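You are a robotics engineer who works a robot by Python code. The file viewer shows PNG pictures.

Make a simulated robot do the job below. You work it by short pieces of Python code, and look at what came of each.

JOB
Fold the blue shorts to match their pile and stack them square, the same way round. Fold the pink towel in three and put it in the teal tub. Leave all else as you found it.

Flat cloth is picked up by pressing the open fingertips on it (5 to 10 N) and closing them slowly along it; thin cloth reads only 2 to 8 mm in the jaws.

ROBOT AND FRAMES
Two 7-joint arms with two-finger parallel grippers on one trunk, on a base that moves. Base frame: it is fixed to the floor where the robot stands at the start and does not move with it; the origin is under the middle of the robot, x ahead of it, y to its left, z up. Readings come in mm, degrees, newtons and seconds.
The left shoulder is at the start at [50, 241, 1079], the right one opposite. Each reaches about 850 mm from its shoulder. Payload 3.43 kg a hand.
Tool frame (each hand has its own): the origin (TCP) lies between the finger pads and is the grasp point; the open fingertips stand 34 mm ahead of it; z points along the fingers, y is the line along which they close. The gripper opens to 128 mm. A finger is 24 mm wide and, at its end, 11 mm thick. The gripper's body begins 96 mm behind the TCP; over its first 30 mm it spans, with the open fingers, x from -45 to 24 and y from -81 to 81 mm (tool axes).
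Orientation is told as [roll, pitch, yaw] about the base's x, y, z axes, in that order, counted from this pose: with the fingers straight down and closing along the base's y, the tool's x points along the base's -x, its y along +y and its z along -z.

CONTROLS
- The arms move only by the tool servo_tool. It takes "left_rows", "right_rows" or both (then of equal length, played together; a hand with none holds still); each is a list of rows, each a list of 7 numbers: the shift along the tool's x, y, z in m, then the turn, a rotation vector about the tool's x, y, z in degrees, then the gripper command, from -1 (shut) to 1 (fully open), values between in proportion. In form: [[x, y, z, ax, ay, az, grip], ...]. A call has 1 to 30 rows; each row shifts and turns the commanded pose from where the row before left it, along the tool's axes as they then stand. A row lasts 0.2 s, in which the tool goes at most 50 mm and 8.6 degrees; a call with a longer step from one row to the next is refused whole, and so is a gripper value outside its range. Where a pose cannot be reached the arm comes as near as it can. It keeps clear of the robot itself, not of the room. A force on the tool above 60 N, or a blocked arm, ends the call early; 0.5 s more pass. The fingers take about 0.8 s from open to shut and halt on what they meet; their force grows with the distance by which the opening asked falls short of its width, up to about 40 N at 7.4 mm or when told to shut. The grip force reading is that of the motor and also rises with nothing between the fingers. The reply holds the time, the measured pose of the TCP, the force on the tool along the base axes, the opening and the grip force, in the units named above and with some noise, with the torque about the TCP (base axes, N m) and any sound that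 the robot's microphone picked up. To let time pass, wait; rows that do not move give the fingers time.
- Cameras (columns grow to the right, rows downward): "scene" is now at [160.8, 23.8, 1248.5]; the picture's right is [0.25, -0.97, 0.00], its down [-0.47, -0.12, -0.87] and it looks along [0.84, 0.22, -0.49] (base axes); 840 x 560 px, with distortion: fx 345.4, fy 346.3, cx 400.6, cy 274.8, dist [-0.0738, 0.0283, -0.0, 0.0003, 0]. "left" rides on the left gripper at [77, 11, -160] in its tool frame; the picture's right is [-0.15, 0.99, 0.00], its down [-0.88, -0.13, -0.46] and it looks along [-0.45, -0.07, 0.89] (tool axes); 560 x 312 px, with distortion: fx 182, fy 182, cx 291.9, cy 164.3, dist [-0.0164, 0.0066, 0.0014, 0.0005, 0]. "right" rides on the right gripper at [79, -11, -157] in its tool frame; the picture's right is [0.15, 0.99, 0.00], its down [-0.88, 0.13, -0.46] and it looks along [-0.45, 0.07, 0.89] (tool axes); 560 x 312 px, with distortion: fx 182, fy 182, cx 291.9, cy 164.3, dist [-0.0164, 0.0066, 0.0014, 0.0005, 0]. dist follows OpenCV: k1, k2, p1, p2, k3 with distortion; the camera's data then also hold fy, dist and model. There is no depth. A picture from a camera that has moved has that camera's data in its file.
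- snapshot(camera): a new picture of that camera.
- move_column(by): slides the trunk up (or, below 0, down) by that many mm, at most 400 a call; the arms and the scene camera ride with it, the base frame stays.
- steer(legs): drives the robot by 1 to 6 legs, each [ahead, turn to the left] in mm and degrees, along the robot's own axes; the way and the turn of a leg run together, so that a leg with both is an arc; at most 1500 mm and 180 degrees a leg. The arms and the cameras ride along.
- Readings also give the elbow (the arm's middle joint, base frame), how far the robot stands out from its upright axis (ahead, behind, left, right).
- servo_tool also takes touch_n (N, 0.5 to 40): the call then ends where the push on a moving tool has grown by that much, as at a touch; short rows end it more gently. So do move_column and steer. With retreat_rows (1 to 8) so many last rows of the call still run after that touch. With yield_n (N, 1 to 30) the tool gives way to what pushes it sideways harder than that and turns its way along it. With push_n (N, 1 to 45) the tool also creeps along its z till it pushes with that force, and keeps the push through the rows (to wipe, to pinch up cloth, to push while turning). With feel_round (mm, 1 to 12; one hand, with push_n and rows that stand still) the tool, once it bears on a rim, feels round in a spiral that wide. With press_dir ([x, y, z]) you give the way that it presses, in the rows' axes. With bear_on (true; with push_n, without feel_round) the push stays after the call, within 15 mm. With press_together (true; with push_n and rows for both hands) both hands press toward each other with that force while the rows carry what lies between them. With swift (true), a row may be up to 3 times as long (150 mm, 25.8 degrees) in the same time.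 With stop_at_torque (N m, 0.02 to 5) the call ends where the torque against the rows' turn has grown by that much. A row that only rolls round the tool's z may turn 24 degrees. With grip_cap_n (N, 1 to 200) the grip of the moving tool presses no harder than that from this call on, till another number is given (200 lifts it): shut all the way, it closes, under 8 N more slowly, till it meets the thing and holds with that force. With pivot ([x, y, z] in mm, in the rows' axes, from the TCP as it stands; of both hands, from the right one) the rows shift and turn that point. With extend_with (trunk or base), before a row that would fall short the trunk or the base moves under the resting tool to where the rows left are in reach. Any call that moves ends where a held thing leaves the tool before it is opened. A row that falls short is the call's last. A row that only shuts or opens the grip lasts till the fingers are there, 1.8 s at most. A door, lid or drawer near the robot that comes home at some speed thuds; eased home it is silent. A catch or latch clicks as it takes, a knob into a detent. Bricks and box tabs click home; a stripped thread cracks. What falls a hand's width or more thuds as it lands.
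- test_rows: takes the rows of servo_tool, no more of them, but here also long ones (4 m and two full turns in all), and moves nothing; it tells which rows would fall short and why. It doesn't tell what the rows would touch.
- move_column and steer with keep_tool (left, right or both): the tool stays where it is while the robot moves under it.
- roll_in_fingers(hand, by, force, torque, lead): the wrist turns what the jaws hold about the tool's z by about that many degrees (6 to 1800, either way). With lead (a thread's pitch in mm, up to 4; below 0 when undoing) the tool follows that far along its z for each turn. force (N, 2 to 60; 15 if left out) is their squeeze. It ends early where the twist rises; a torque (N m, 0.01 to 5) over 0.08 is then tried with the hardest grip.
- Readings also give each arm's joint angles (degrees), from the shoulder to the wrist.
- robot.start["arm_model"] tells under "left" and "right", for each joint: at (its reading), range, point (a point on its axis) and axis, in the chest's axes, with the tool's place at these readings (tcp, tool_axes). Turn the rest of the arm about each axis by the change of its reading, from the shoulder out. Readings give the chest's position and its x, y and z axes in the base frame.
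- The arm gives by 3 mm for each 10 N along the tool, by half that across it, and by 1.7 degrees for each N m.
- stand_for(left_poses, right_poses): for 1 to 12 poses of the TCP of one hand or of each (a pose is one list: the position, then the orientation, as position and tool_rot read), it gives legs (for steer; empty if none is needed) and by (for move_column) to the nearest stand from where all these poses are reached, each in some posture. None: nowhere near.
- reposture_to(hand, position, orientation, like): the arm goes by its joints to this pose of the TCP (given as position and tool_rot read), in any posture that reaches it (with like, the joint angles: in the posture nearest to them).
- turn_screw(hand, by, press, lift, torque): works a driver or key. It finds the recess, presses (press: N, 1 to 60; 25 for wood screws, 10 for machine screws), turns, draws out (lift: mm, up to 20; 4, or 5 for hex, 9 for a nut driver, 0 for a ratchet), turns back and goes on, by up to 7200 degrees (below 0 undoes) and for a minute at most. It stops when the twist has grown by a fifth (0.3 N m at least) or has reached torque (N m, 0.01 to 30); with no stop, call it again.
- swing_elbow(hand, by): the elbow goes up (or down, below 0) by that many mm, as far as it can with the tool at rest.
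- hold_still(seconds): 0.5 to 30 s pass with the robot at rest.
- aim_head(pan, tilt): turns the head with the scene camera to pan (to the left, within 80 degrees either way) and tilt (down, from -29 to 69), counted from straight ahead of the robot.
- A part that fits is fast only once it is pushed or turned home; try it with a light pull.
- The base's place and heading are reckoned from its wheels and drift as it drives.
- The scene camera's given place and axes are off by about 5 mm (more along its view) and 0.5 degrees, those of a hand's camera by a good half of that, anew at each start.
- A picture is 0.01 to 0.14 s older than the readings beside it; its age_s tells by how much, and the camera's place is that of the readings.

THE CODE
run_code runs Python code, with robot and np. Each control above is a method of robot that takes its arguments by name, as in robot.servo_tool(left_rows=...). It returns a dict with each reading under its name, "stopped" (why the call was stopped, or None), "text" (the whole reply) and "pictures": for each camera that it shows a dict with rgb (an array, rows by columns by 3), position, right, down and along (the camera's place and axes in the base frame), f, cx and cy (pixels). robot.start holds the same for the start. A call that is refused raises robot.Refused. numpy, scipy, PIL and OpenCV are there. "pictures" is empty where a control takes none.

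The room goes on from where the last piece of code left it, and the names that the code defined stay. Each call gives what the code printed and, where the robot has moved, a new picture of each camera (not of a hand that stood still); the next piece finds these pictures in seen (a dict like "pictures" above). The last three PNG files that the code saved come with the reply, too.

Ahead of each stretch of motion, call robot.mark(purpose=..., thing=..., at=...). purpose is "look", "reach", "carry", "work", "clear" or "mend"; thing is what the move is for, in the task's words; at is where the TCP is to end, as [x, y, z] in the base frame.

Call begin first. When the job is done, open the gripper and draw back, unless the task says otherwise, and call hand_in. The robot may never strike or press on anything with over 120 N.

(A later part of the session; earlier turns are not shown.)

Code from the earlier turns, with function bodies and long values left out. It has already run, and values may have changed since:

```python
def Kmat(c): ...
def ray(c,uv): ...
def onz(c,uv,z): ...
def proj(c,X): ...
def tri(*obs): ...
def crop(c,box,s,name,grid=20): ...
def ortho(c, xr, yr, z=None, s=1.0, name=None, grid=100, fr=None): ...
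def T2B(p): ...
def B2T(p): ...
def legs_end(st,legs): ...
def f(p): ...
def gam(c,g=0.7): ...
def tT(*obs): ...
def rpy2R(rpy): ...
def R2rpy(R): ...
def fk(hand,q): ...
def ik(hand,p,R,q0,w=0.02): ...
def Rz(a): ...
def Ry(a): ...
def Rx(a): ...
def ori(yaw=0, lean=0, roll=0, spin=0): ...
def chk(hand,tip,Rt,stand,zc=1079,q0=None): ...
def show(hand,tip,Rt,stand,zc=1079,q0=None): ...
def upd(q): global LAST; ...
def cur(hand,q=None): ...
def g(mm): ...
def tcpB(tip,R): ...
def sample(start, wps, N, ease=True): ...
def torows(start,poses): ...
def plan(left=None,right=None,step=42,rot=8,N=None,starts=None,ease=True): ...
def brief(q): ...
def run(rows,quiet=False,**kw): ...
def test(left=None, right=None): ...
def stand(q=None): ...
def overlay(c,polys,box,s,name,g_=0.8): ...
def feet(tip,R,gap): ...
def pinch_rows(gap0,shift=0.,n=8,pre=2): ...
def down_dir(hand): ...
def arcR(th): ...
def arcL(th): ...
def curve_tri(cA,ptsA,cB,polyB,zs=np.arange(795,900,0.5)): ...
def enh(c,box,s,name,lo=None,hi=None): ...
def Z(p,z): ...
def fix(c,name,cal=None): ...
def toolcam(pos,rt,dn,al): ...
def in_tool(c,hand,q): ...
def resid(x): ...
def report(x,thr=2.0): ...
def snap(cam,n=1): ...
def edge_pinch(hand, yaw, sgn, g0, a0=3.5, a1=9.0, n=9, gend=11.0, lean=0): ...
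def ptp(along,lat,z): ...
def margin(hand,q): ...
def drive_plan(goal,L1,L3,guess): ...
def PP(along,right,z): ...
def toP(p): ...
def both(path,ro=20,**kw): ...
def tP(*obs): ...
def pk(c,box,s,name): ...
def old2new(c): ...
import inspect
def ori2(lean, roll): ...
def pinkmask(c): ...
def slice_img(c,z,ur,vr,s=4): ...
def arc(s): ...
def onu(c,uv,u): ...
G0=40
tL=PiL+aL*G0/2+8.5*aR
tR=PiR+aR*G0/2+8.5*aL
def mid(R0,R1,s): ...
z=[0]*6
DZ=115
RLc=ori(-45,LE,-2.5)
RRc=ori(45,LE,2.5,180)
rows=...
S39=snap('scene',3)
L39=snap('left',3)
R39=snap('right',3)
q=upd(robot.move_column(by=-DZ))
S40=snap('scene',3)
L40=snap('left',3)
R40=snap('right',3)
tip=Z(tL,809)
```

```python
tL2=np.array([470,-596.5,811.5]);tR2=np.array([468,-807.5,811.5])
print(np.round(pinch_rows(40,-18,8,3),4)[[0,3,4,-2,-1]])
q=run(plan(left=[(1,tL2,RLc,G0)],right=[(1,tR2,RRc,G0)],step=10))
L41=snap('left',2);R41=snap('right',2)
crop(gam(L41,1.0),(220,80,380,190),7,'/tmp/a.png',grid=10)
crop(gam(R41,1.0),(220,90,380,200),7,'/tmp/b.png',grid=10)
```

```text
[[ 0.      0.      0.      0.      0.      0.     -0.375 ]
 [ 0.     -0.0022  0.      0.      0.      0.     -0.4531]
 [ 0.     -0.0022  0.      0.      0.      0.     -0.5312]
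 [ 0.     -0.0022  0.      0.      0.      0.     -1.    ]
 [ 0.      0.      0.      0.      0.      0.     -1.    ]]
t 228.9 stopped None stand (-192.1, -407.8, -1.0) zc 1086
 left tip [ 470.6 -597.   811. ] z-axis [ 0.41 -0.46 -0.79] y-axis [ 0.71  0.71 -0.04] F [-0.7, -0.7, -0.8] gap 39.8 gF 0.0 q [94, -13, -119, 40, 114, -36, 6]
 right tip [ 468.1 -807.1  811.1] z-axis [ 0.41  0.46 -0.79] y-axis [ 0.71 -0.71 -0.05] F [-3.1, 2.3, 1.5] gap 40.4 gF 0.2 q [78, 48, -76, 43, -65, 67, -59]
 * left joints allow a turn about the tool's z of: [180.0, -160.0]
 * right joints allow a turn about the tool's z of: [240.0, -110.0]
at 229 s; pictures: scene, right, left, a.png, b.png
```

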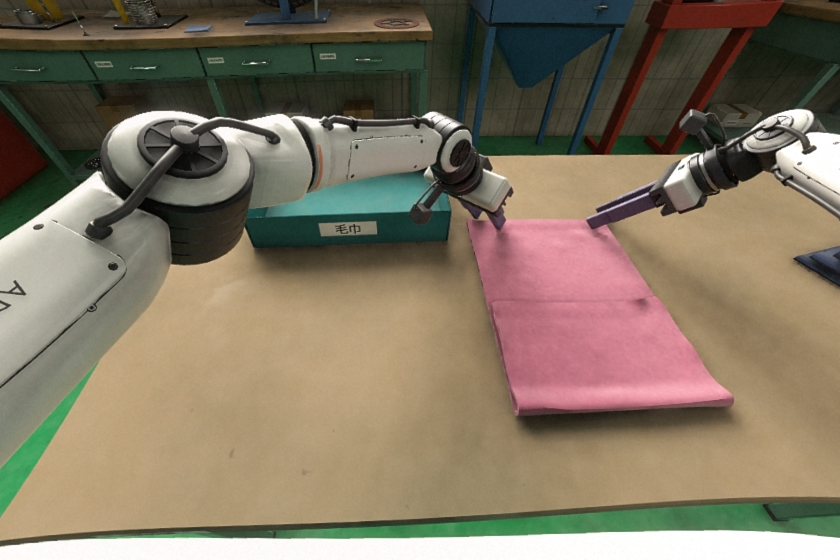

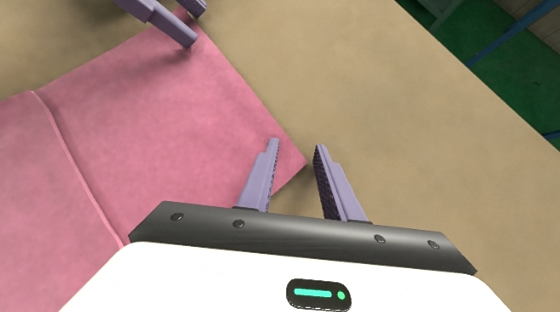

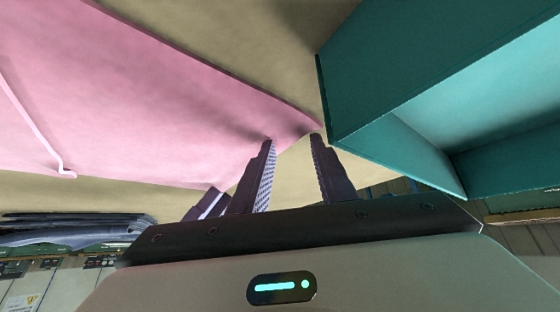

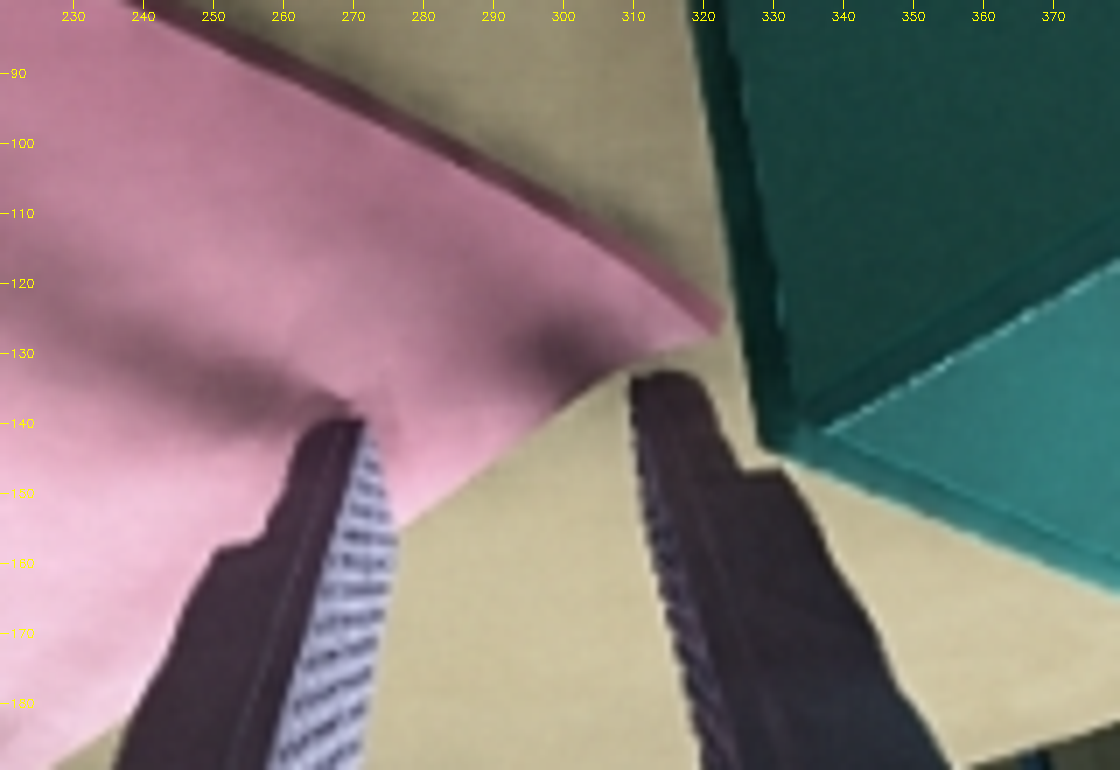

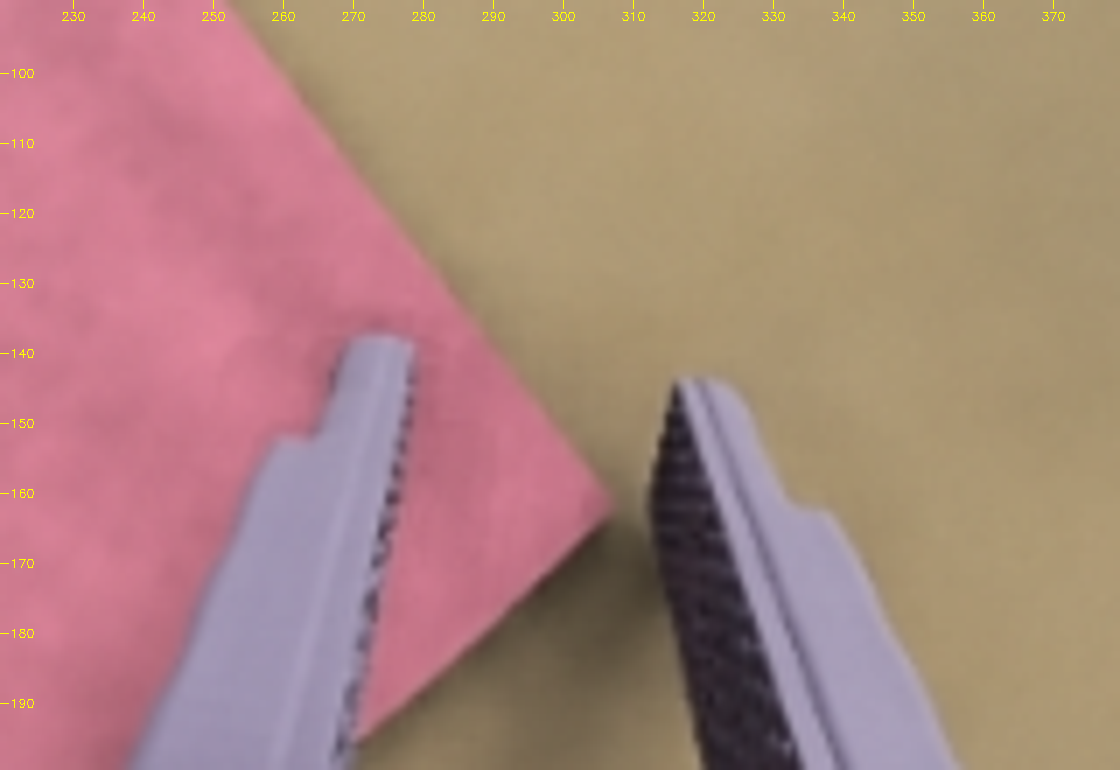

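```python
pr_=pinch_rows(40,-16,8,3)
q=run({'left_rows':pr_,'right_rows':pr_},push_n=6.5)
L41=snap('left',2);R41=snap('right',2);S41=snap('scene',2)
crop(gam(L41,1.0),(220,80,380,190),7,'/tmp/a.png',grid=10)
crop(gam(R41,1.0),(220,90,380,200),7,'/tmp/b.png',grid=10)
crop(gam(S41,0.8),(440,180,640,280),7,'/tmp/c.png',grid=10)
```

```text
t 231.4 stopped None stand (-192.1, -407.8, -1.0) zc 1086
 left tip [ 464.8 -611.2  810. ] z-axis [ 0.42 -0.46 -0.78] y-axis [ 0.7   0.71 -0.04] F [0.7, 2.0, 5.8] gap 3.3 gF 4.9 q [93, -16, -119, 38, 113, -36, 9]
 right tip [ 461.1 -791.9  810.1] z-axis [ 0.42  0.46 -0.78] y-axis [ 0.71 -0.71 -0.04] F [1.7, -0.5, 10.5] gap 4.0 gF 40.2 q [76, 52, -77, 51, -66, 64, -55]
 * left joints allow a turn about the tool's z of: [180.0, -110.0]
 * right joints allow a turn about the tool's z of: [230.0, -110.0]
at 231 s; pictures: scene, right, left, a.png, b.png, c.png
```

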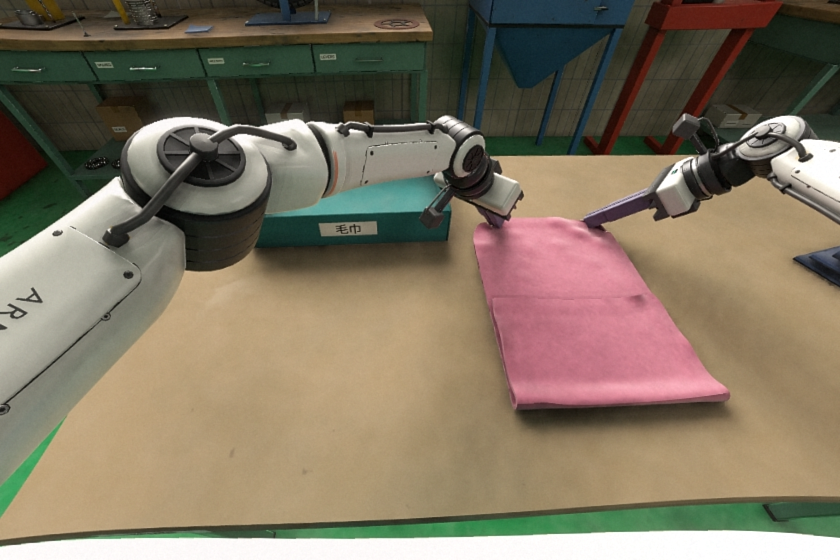

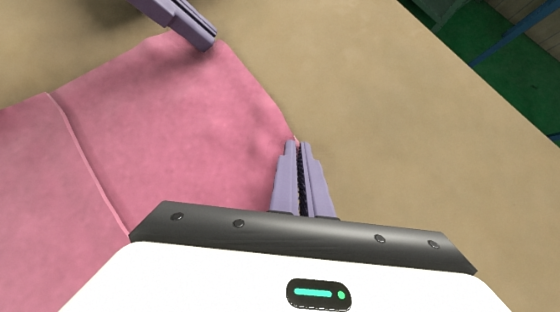

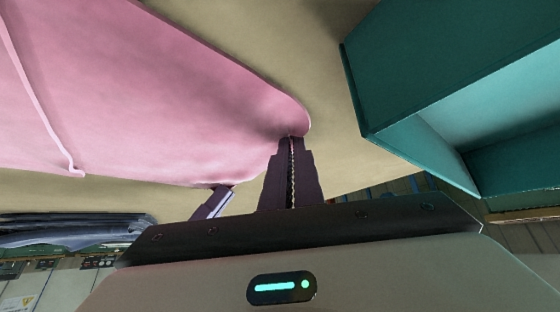

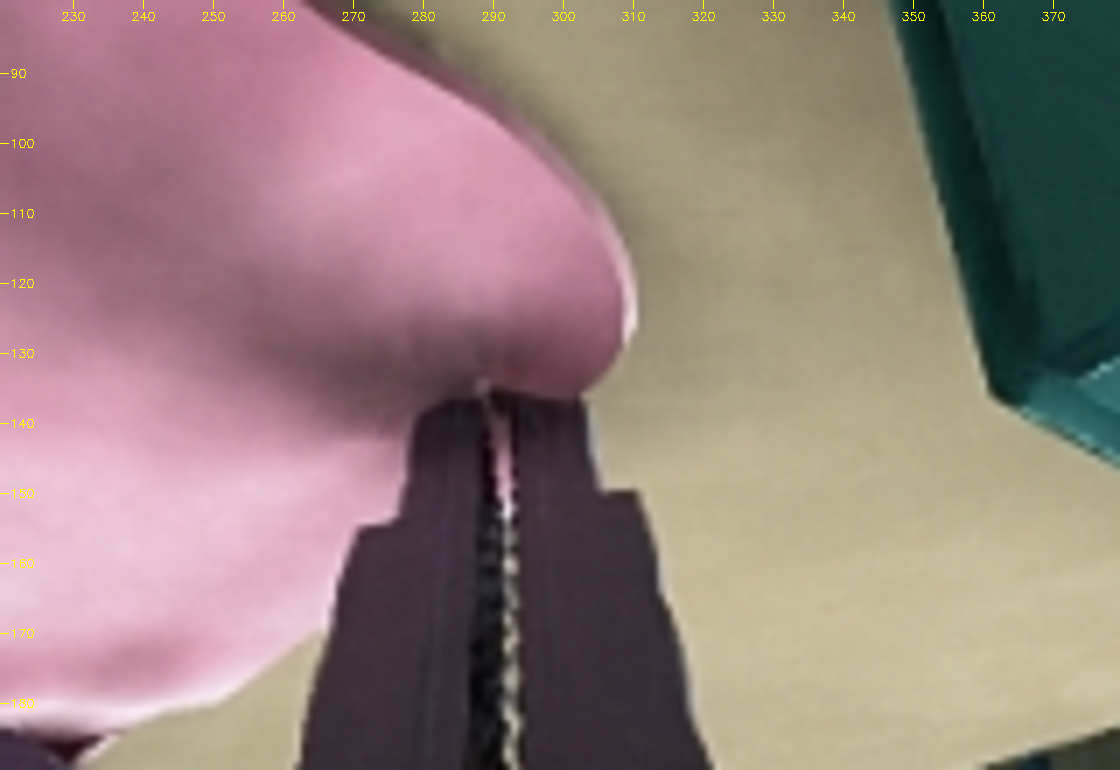

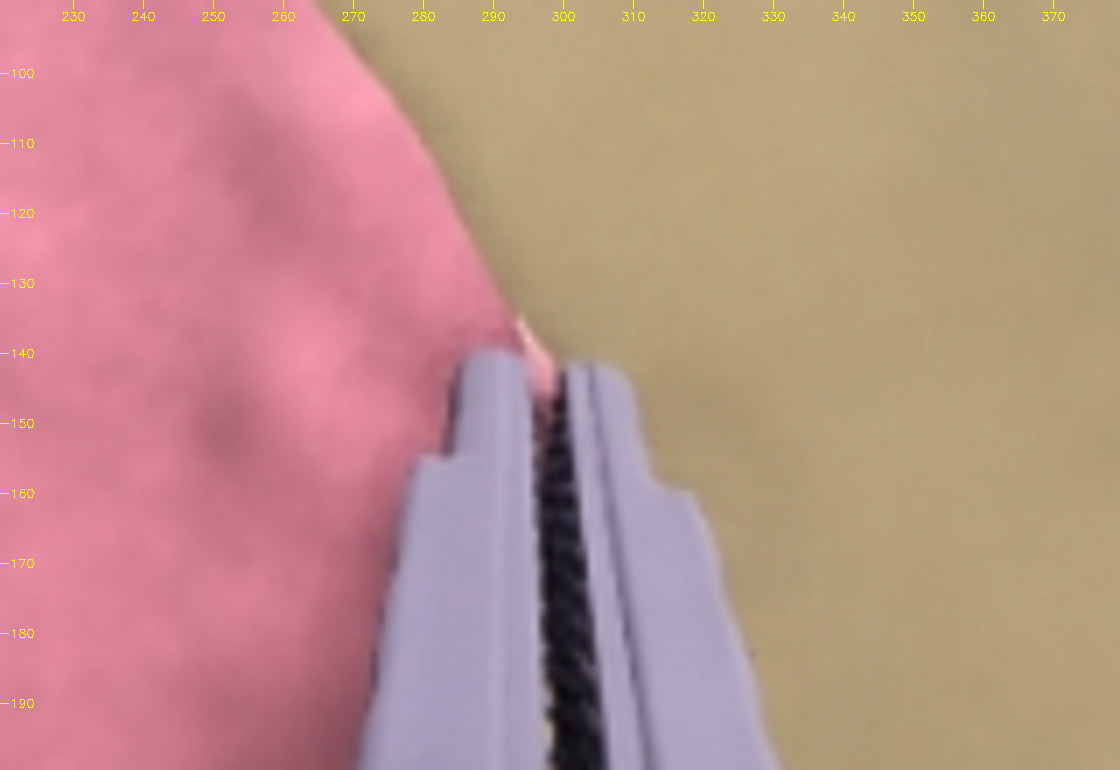

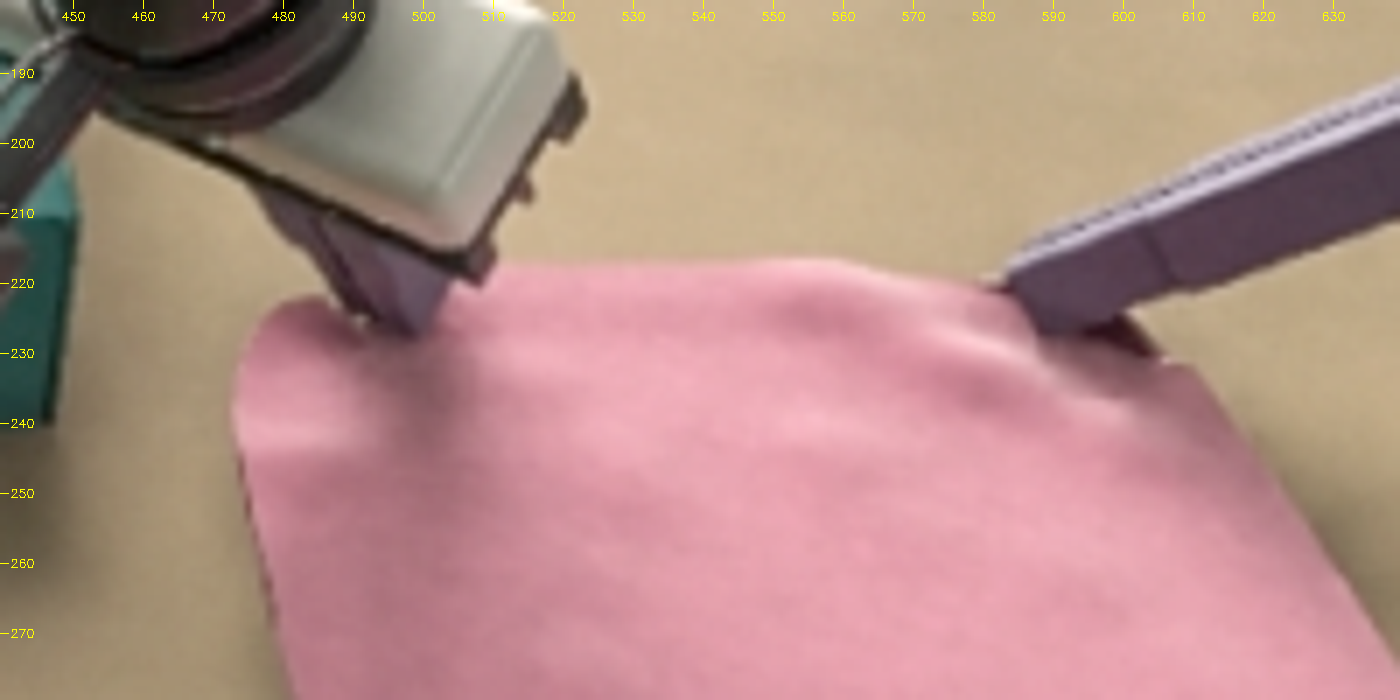

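```python
print([B2T(onz(S41,p,810)).round(0) for p in [(516,408),(600,405),(730,398)]],[B2T(onz(S40,p,810)).round(0) for p in [(518,414),(600,411),(733,403)]])
robot.mark(purpose="work",thing="pink towel",at=[float(x) for x in tcpB(np.array([135,-612,836.]),ori(0,0,-40,-122))])
q=run({'left_rows':[z+[g(3.2)],z+[-1]]})
pl,Rl=cur('left');pr,Rr=cur('right')
GL=pl+9*Rl[:,0];GRt=pr-9*Rr[:,0];print(GL,GRt)
RLm,RRm=ori(0,10,-50,-90),ori(0,10,50,-90)
RLf,RRf=ori(0,0,-40,-120),ori(0,0,40,-60)
def tipL(G,R): return np.array(G,float)-9*R[:,0]
def tipR(G,R): return np.array(G,float)+9*R[:,0]
Lw=[];Rw=[]
for s,u,zz in [(0.3,440,860),(0.65,385,920),(1,310,950)]:
    a,b=mid(Rl,RLm,s),mid(Rr,RRm,s)
    Lw.append((s,tipL([u+3,-605,zz],a),a,0));Rw.append((s,tipR([u-1,-799.5,zz],b),b,0))
rowsA=plan(left=Lw,right=Rw,step=24,rot=6)
stB={'left':(Lw[-1][1],RLm,0),'right':(Rw[-1][1],RRm,0)}
Lw2=[];Rw2=[]
for s,u,zz in [(0.35,230,935),(0.72,165,880),(1,132,832)]:
    a,b=mid(RLm,RLf,s),mid(RRm,RRf,s)
    Lw2.append((s,tipL([u,-607,zz],a),a,0));Rw2.append((s,tipR([u,-803,zz],b),b,0))
rowsB=plan(left=Lw2,right=Rw2,step=24,rot=6,starts=stB)
print(len(rowsA['left_rows']),len(rowsB['left_rows']),robot.test_rows(**{k:(rowsA[k]+rowsB[k])[:30] for k in rowsA})['text'])
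```

```text
[array([ 104., -557.,  810.]), array([ 102., -664.,  810.]), array([ 103., -839.,  810.])] [array([  97., -557.,  810.]), array([  95., -661.,  810.]), array([  97., -838.,  810.])]
t 237.6 stopped None stand (-192.1, -407.8, -1.0) zc 1086
 left tip [ 465.6 -610.7  811. ] z-axis [ 0.42 -0.46 -0.78] y-axis [ 0.7   0.71 -0.04] F [0.2, 0.0, 1.2] gap 3.3 gF 4.6 q [93, -15, -119, 39, 112, -36, 9]
 right tip [ 461.2 -792.1  810. ] z-axis [ 0.42  0.46 -0.78] y-axis [ 0.71 -0.71 -0.04] F [0.0, 0.2, 11.0] gap 4.0 gF 40.2 q [76, 52, -77, 51, -66, 64, -55]
 * left joints allow a turn about the tool's z of: [180.0, -120.0]
[ 460.39031625 -605.95090673  805.37376274] [ 456.0477852  -796.88973011  804.40308369]
13 13 every row is in reach
at 238 s; pictures: scene
```

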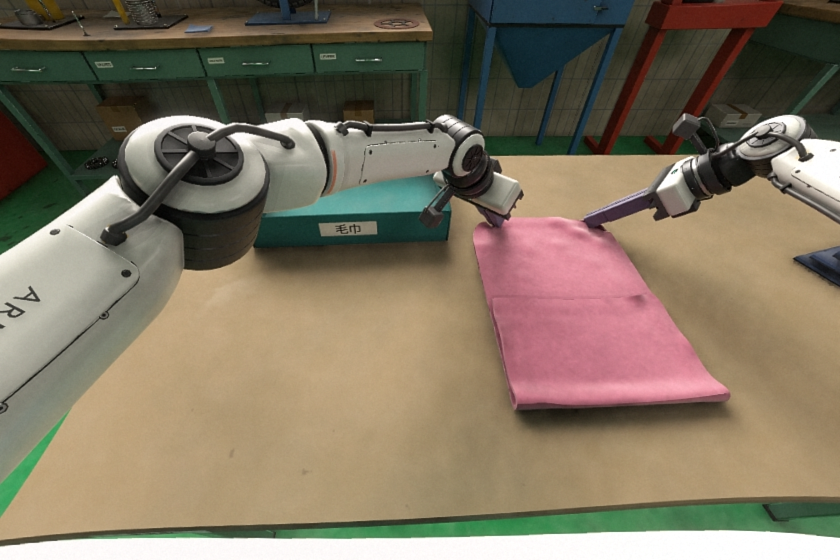

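```python
q=run({'left_rows':[z+[g(3.6)],z+[-1]]})
L41=snap('left',2)
crop(gam(L41,0.7),(250,100,340,180),10,'/tmp/a.png',grid=10)
```

```text
t 238.6 stopped None stand (-192.1, -407.8, -1.0) zc 1086
 left tip [ 465.3 -611.1  811.1] z-axis [ 0.42 -0.46 -0.78] y-axis [ 0.7   0.71 -0.04] F [-0.5, 0.1, 1.2] gap 2.4 gF 39.8 q [93, -15, -119, 39, 112, -36, 9]
 right tip [ 461.1 -792.   810.1] z-axis [ 0.42  0.46 -0.78] y-axis [ 0.71 -0.71 -0.04] F [-0.2, 0.2, 10.9] gap 4.0 gF 39.9 q [76, 52, -77, 51, -66, 64, -55]
 * left joints allow a turn about the tool's z of: [180.0, -120.0]
at 239 s; pictures: scene, a.png
```

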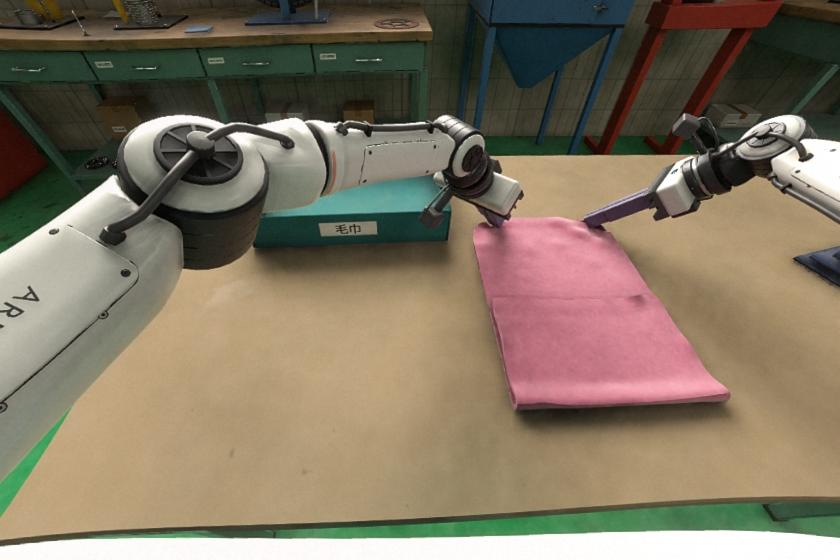

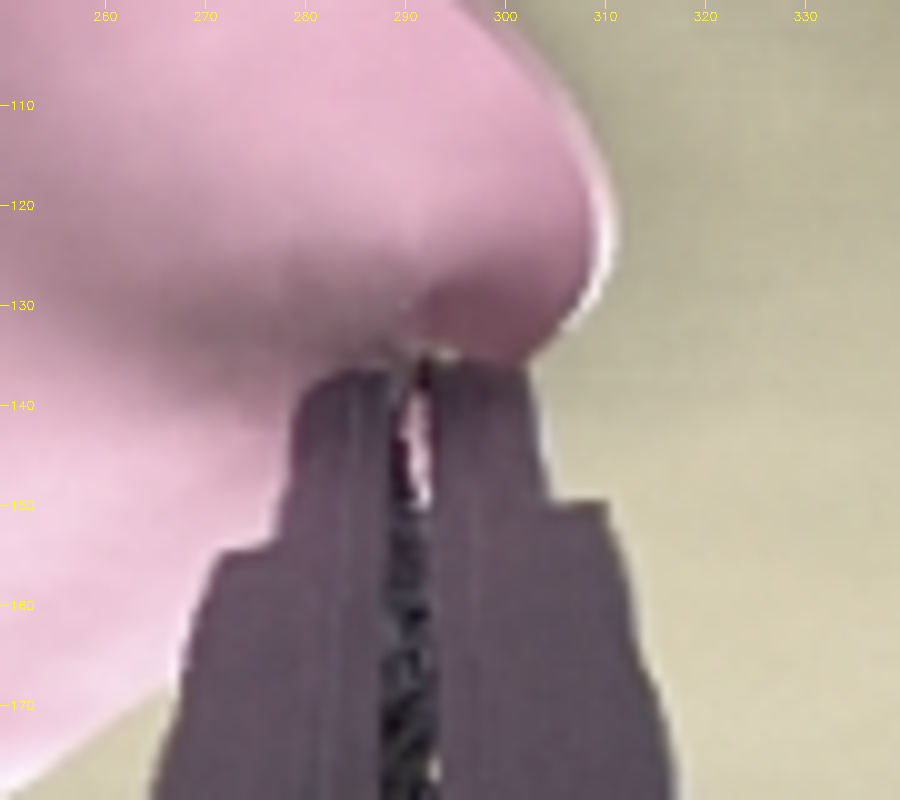

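```python
rowsA=plan(left=Lw,right=Rw,step=22,rot=6)
q=run(rowsA)
S42=snap('scene',3);L42=snap('left',3);R42=snap('right',3)
crop(gam(S42,0.8),(440,120,800,440),4,'/tmp/a.png')
for c,n in ((L42,'b'),(R42,'c')):
    crop(gam(c,1.0),(130,0,460,220),4,'/tmp/%s.png'%n)
```

```text
t 241.9 stopped None stand (-192.1, -407.8, -1.0) zc 1085
 left tip [ 311.5 -611.4  952.2] z-axis [ 0.16 -0.75 -0.64] y-axis [0.99 0.13 0.1 ] F [0.0, -0.3, -0.4] gap 1.6 gF 39.9 q [105, 12, -103, 86, 113, -32, -17]
 right tip [ 308.8 -795.   953.6] z-axis [ 0.16  0.75 -0.64] y-axis [ 0.99 -0.12  0.1 ] F [-0.8, 4.0, 1.5] gap 3.8 gF 40.0 q [79, 68, -65, 63, -50, 95, -86]
 * left joints allow a turn about the tool's z of: [160.0, -220.0]
 * right joints allow a turn about the tool's z of: [260.0, -90.0]
at 243 s; pictures: scene, right, left, a.png, b.png, c.png
```

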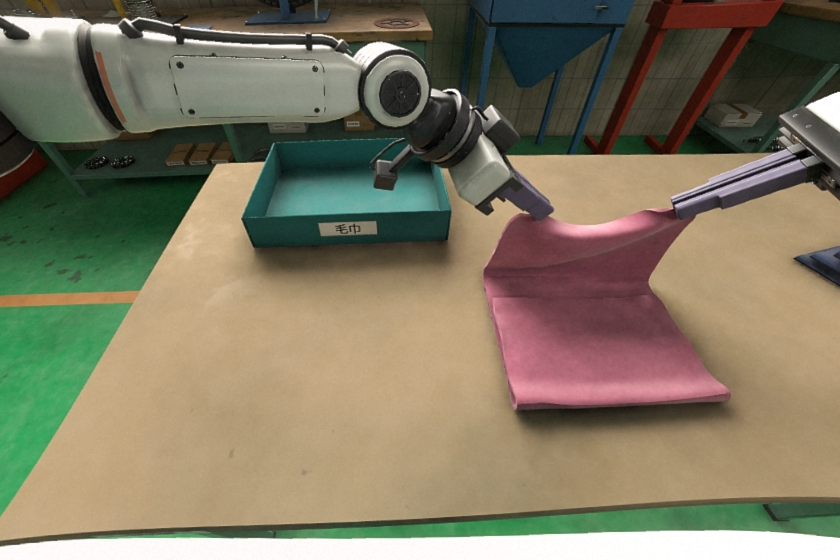

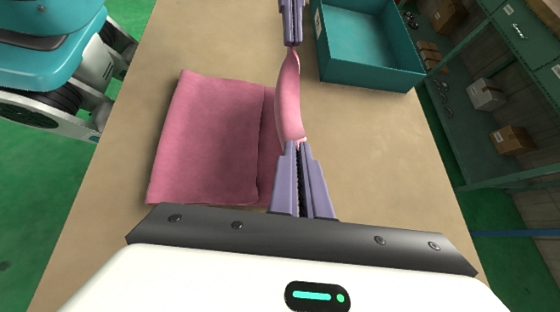

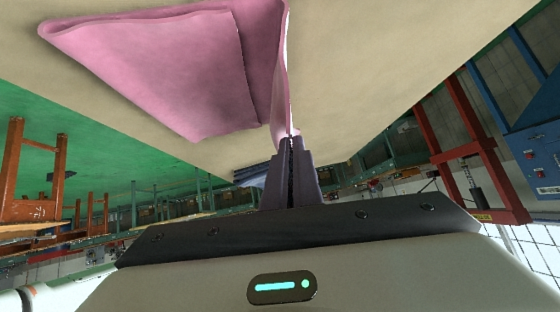

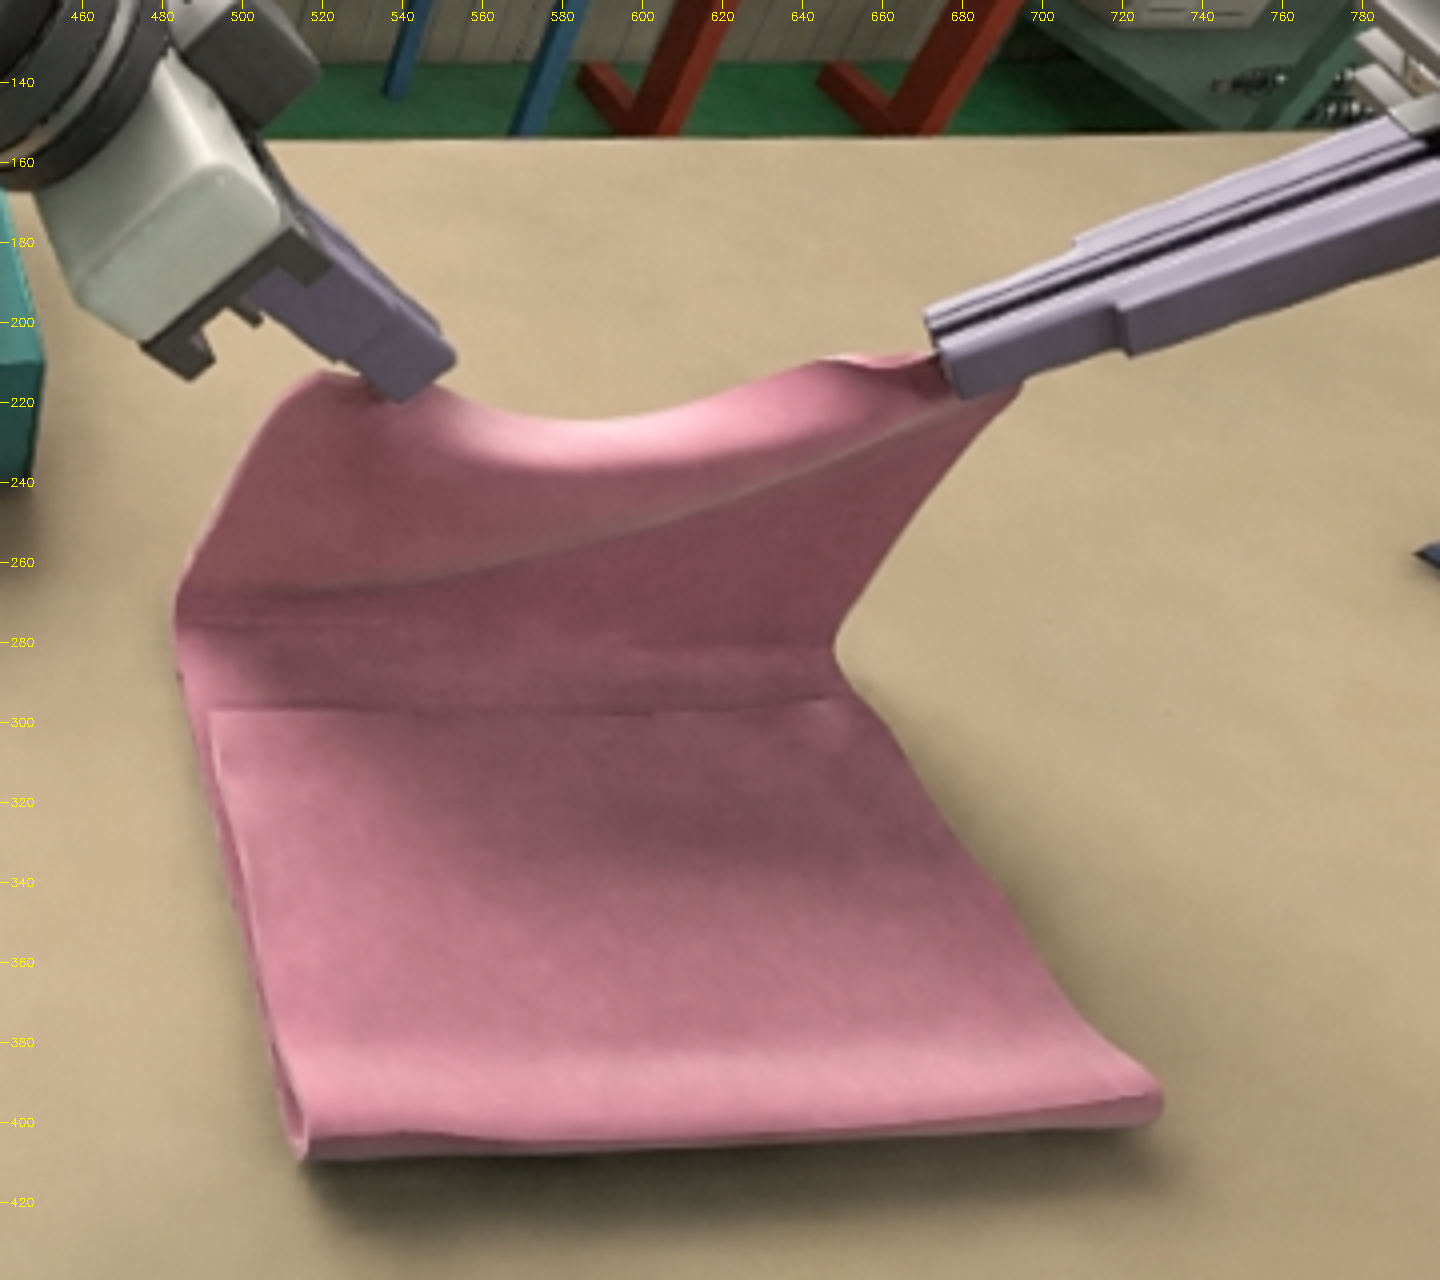

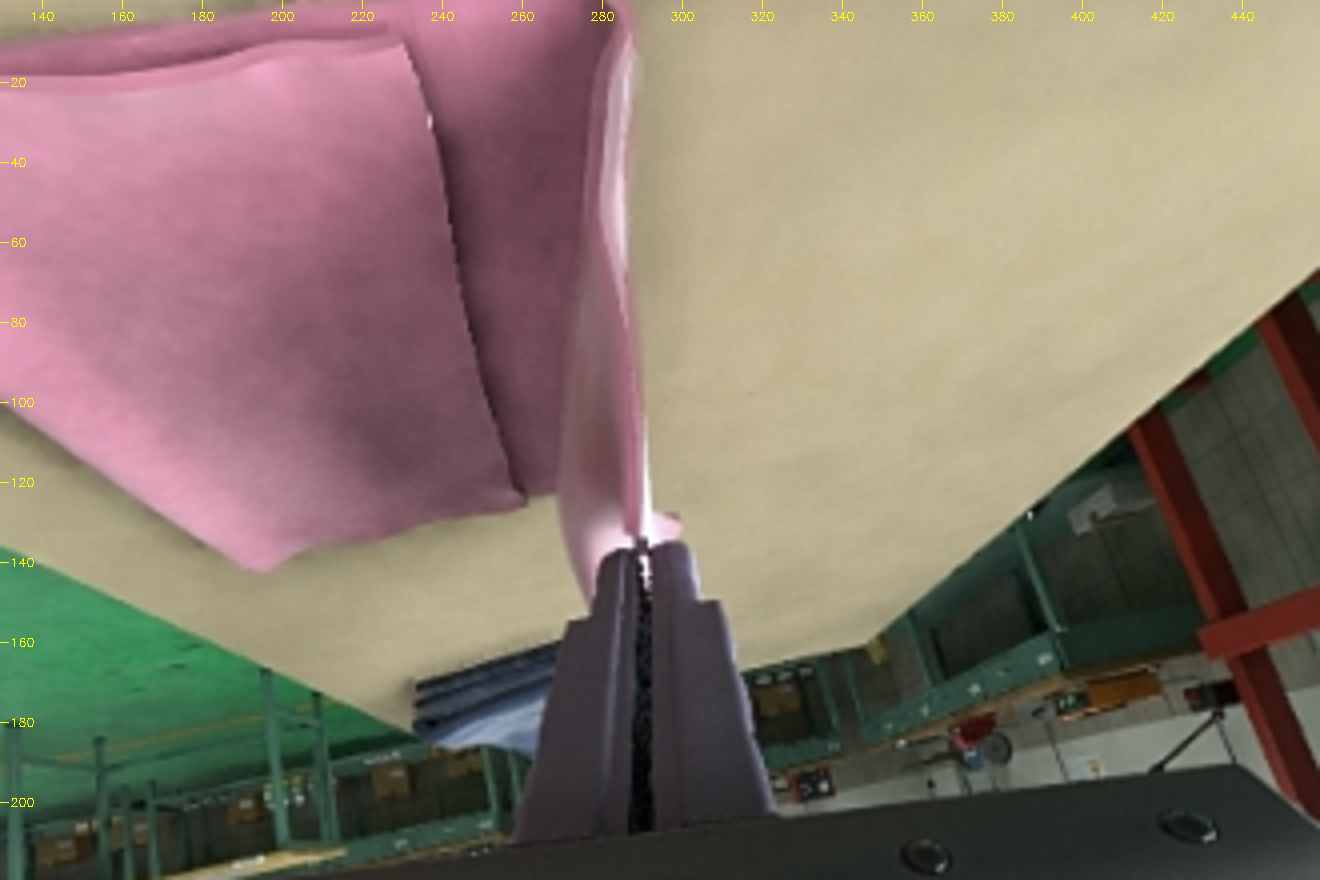

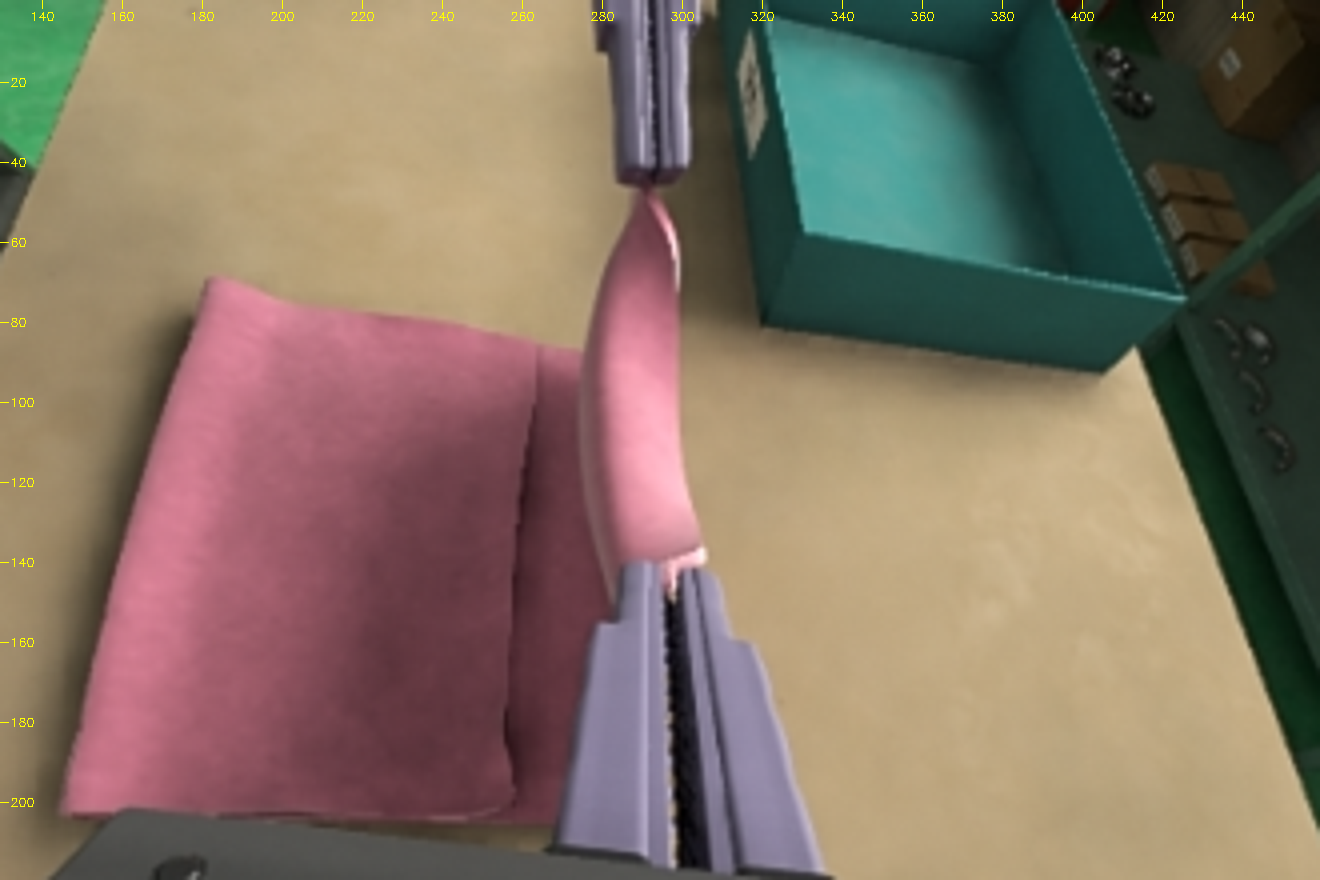

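```python
pl,Rl=cur('left');pr,Rr=cur('right')
GL=pl+9*Rl[:,0];GRt=pr-9*Rr[:,0];print(GL.round(0),GRt.round(0))
print('Lcorner',tT((S42,(520,213)),(L42,(287,133))),onu(S42,(520,213),311).round(0))
print([onu(S42,p,312).round(0) for p in [(538,217),(508,224),(497,243),(487,262)]])
print('right edge',[onu(S42,p,u).round(0) for p,u in [((695,215),310),((680,231),312),((665,251),318),((652,272),325)]])
print('top',[onu(S42,p,315).round(0) for p in [(549,216),(565,222),(585,224),(605,222),(625,216),(645,209),(672,208)]])
crop(gam(S42,0.7),(495,185,575,245),14,'/tmp/a.png',grid=10)
crop(gam(S42,0.7),(635,180,725,240),14,'/tmp/b.png',grid=10)
crop(gam(L42,0.8),(265,110,315,165),16,'/tmp/c.png',grid=10)
```

```text
[ 311. -606.  945.] [ 309. -801.  947.]
Lcorner (array([ 305., -576.,  952.]), [1.7, 1.7]) [ 311. -579.  949.]
[array([ 312., -606.,  941.]), array([ 312., -567.,  929.]), array([ 312., -559.,  894.]), array([ 312., -552.,  855.])]
right edge [array([ 310., -832.,  943.]), array([ 312., -830.,  912.]), array([ 318., -838.,  865.]), array([ 325., -852.,  807.])]
top [array([ 315., -623.,  940.]), array([ 315., -650.,  929.]), array([ 315., -680.,  925.]), array([ 315., -709.,  928.]), array([ 315., -734.,  938.]), array([ 315., -757.,  950.]), array([ 315., -796.,  951.])]
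at 243 s; pictures: a.png, b.png, c.png
```

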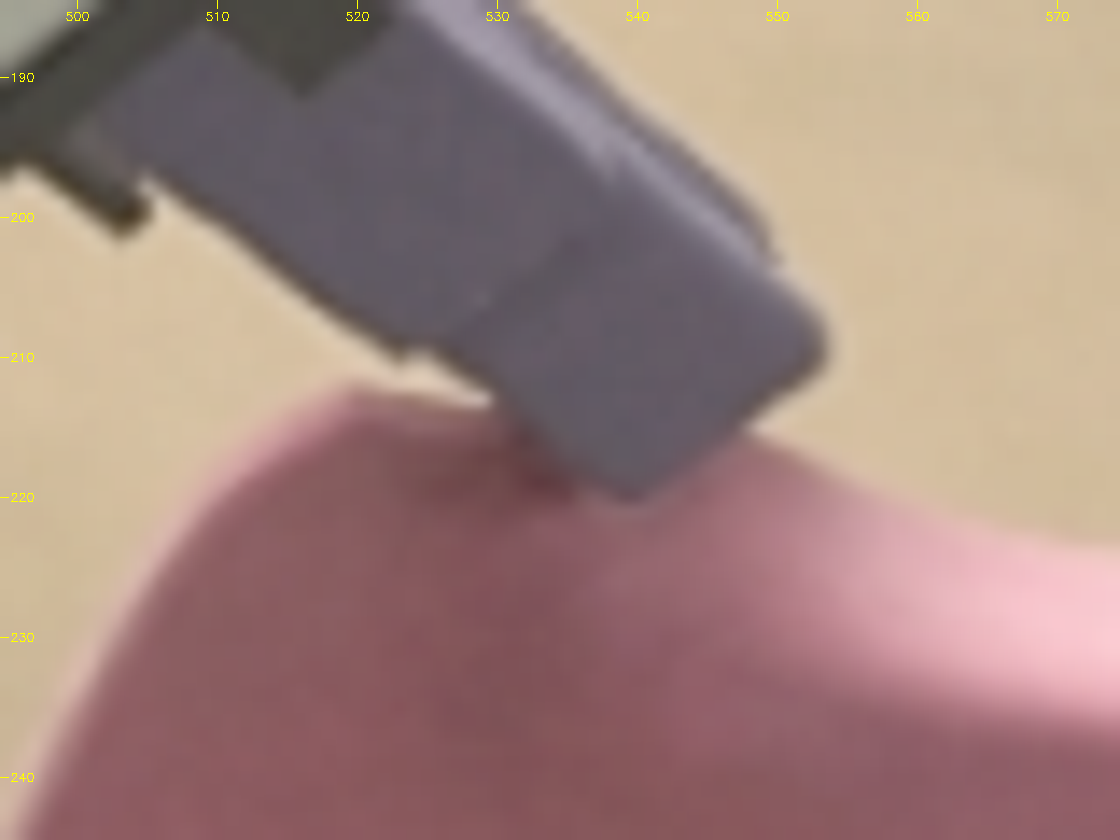

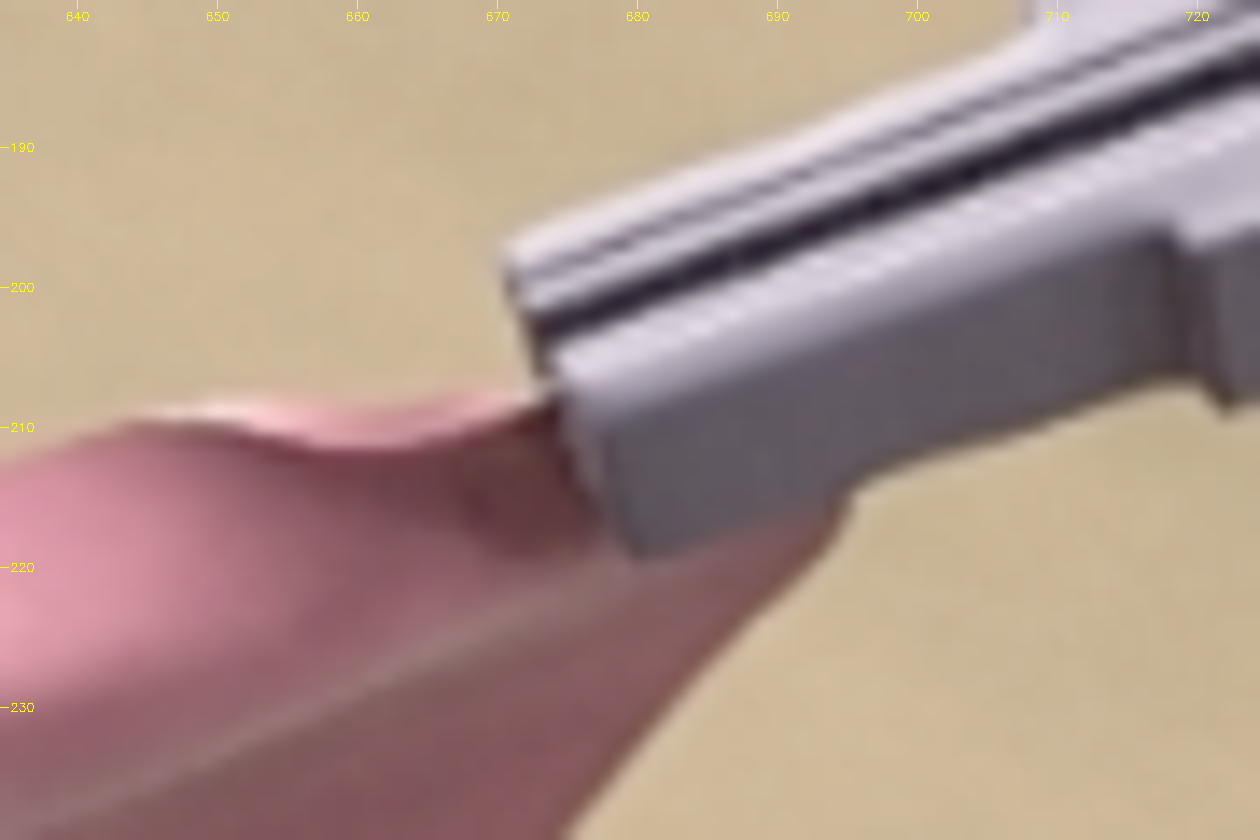

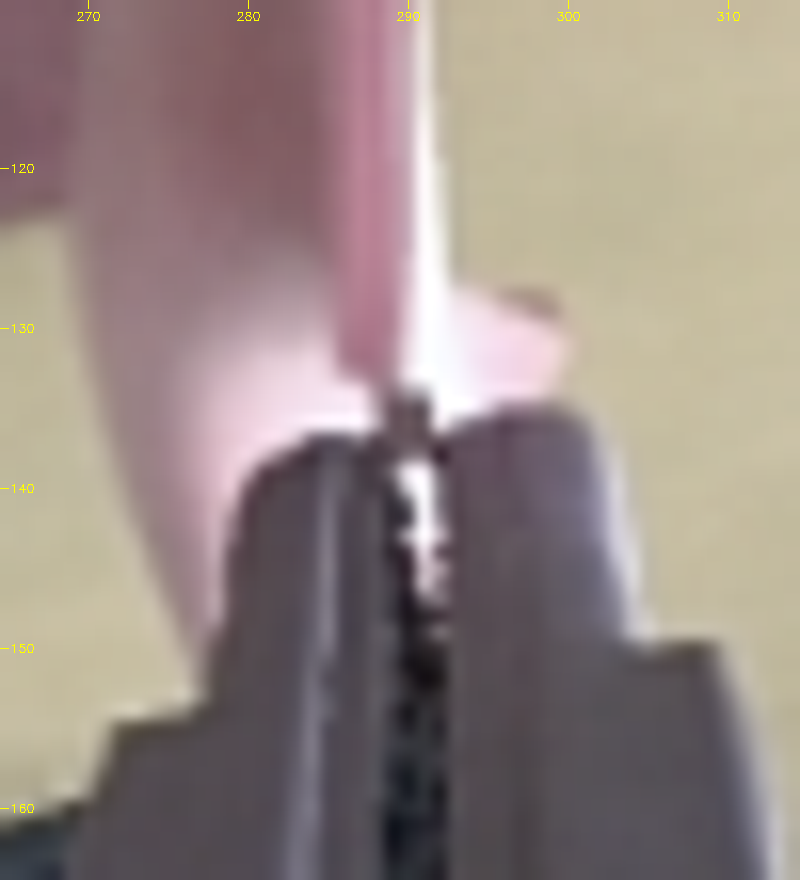

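```python
RLf,RRf=ori(0,12,-35,-95),ori(0,8,36,-72)
Lw2=[];Rw2=[]
for s,u,zz,du,vl in [(0.35,228,940,5,-598),(0.72,152,888,8,-593),(1,119,831,8,-592)]:
    a,b=mid(Rl,RLf,s),mid(Rr,RRf,s)
    Lw2.append((s,tipL([u-du,vl,zz+(6 if s<1 else -1)],a),a,0));Rw2.append((s,tipR([u,-803,zz],b),b,0))
rowsB=plan(left=Lw2,right=Rw2,step=21,rot=6)
t=robot.test_rows(**rowsB)['text'];print(len(rowsB['left_rows']),t)
if t.startswith('every row'):
    robot.mark(purpose="work",thing="pink towel",at=[float(x) for x in tcpB(Lw2[-1][1],RLf)])
    q=run(rowsB)
    S43=snap('scene',3);L43=snap('left',3);R43=snap('right',3)
    crop(gam(S43,0.8),(460,240,820,450),4,'/tmp/a.png')
    for c,n in ((L43,'b'),(R43,'c')):
        crop(gam(c,1.0),(200,0,540,220),4,'/tmp/%s.png'%n)
```

```text
17 every row is in reach
t 246.8 stopped None stand (-192.1, -407.8, -1.0) zc 1086
 left tip [ 109.8 -599.5  833.9] z-axis [ 0.21 -0.57 -0.8 ] y-axis [0.97 0.05 0.22] F [0.4, -2.1, 0.9] gap 1.6 gF 40.5 q [120, -6, -117, 120, 56, -33, 61]
 right tip [ 115.9 -794.6  834.9] z-axis [ 0.14  0.58 -0.8 ] y-axis [0.94 0.17 0.29] F [-2.1, 3.0, 1.5] gap 3.8 gF 40.1 q [69, 106, -80, 111, -51, 70, -112]
 * left joints allow a turn about the tool's z of: [40.0, -190.0]
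 * right joints allow a turn about the tool's z of: [350.0, -60.0]
at 247 s; pictures: scene, right, left, a.png, b.png, c.png
```

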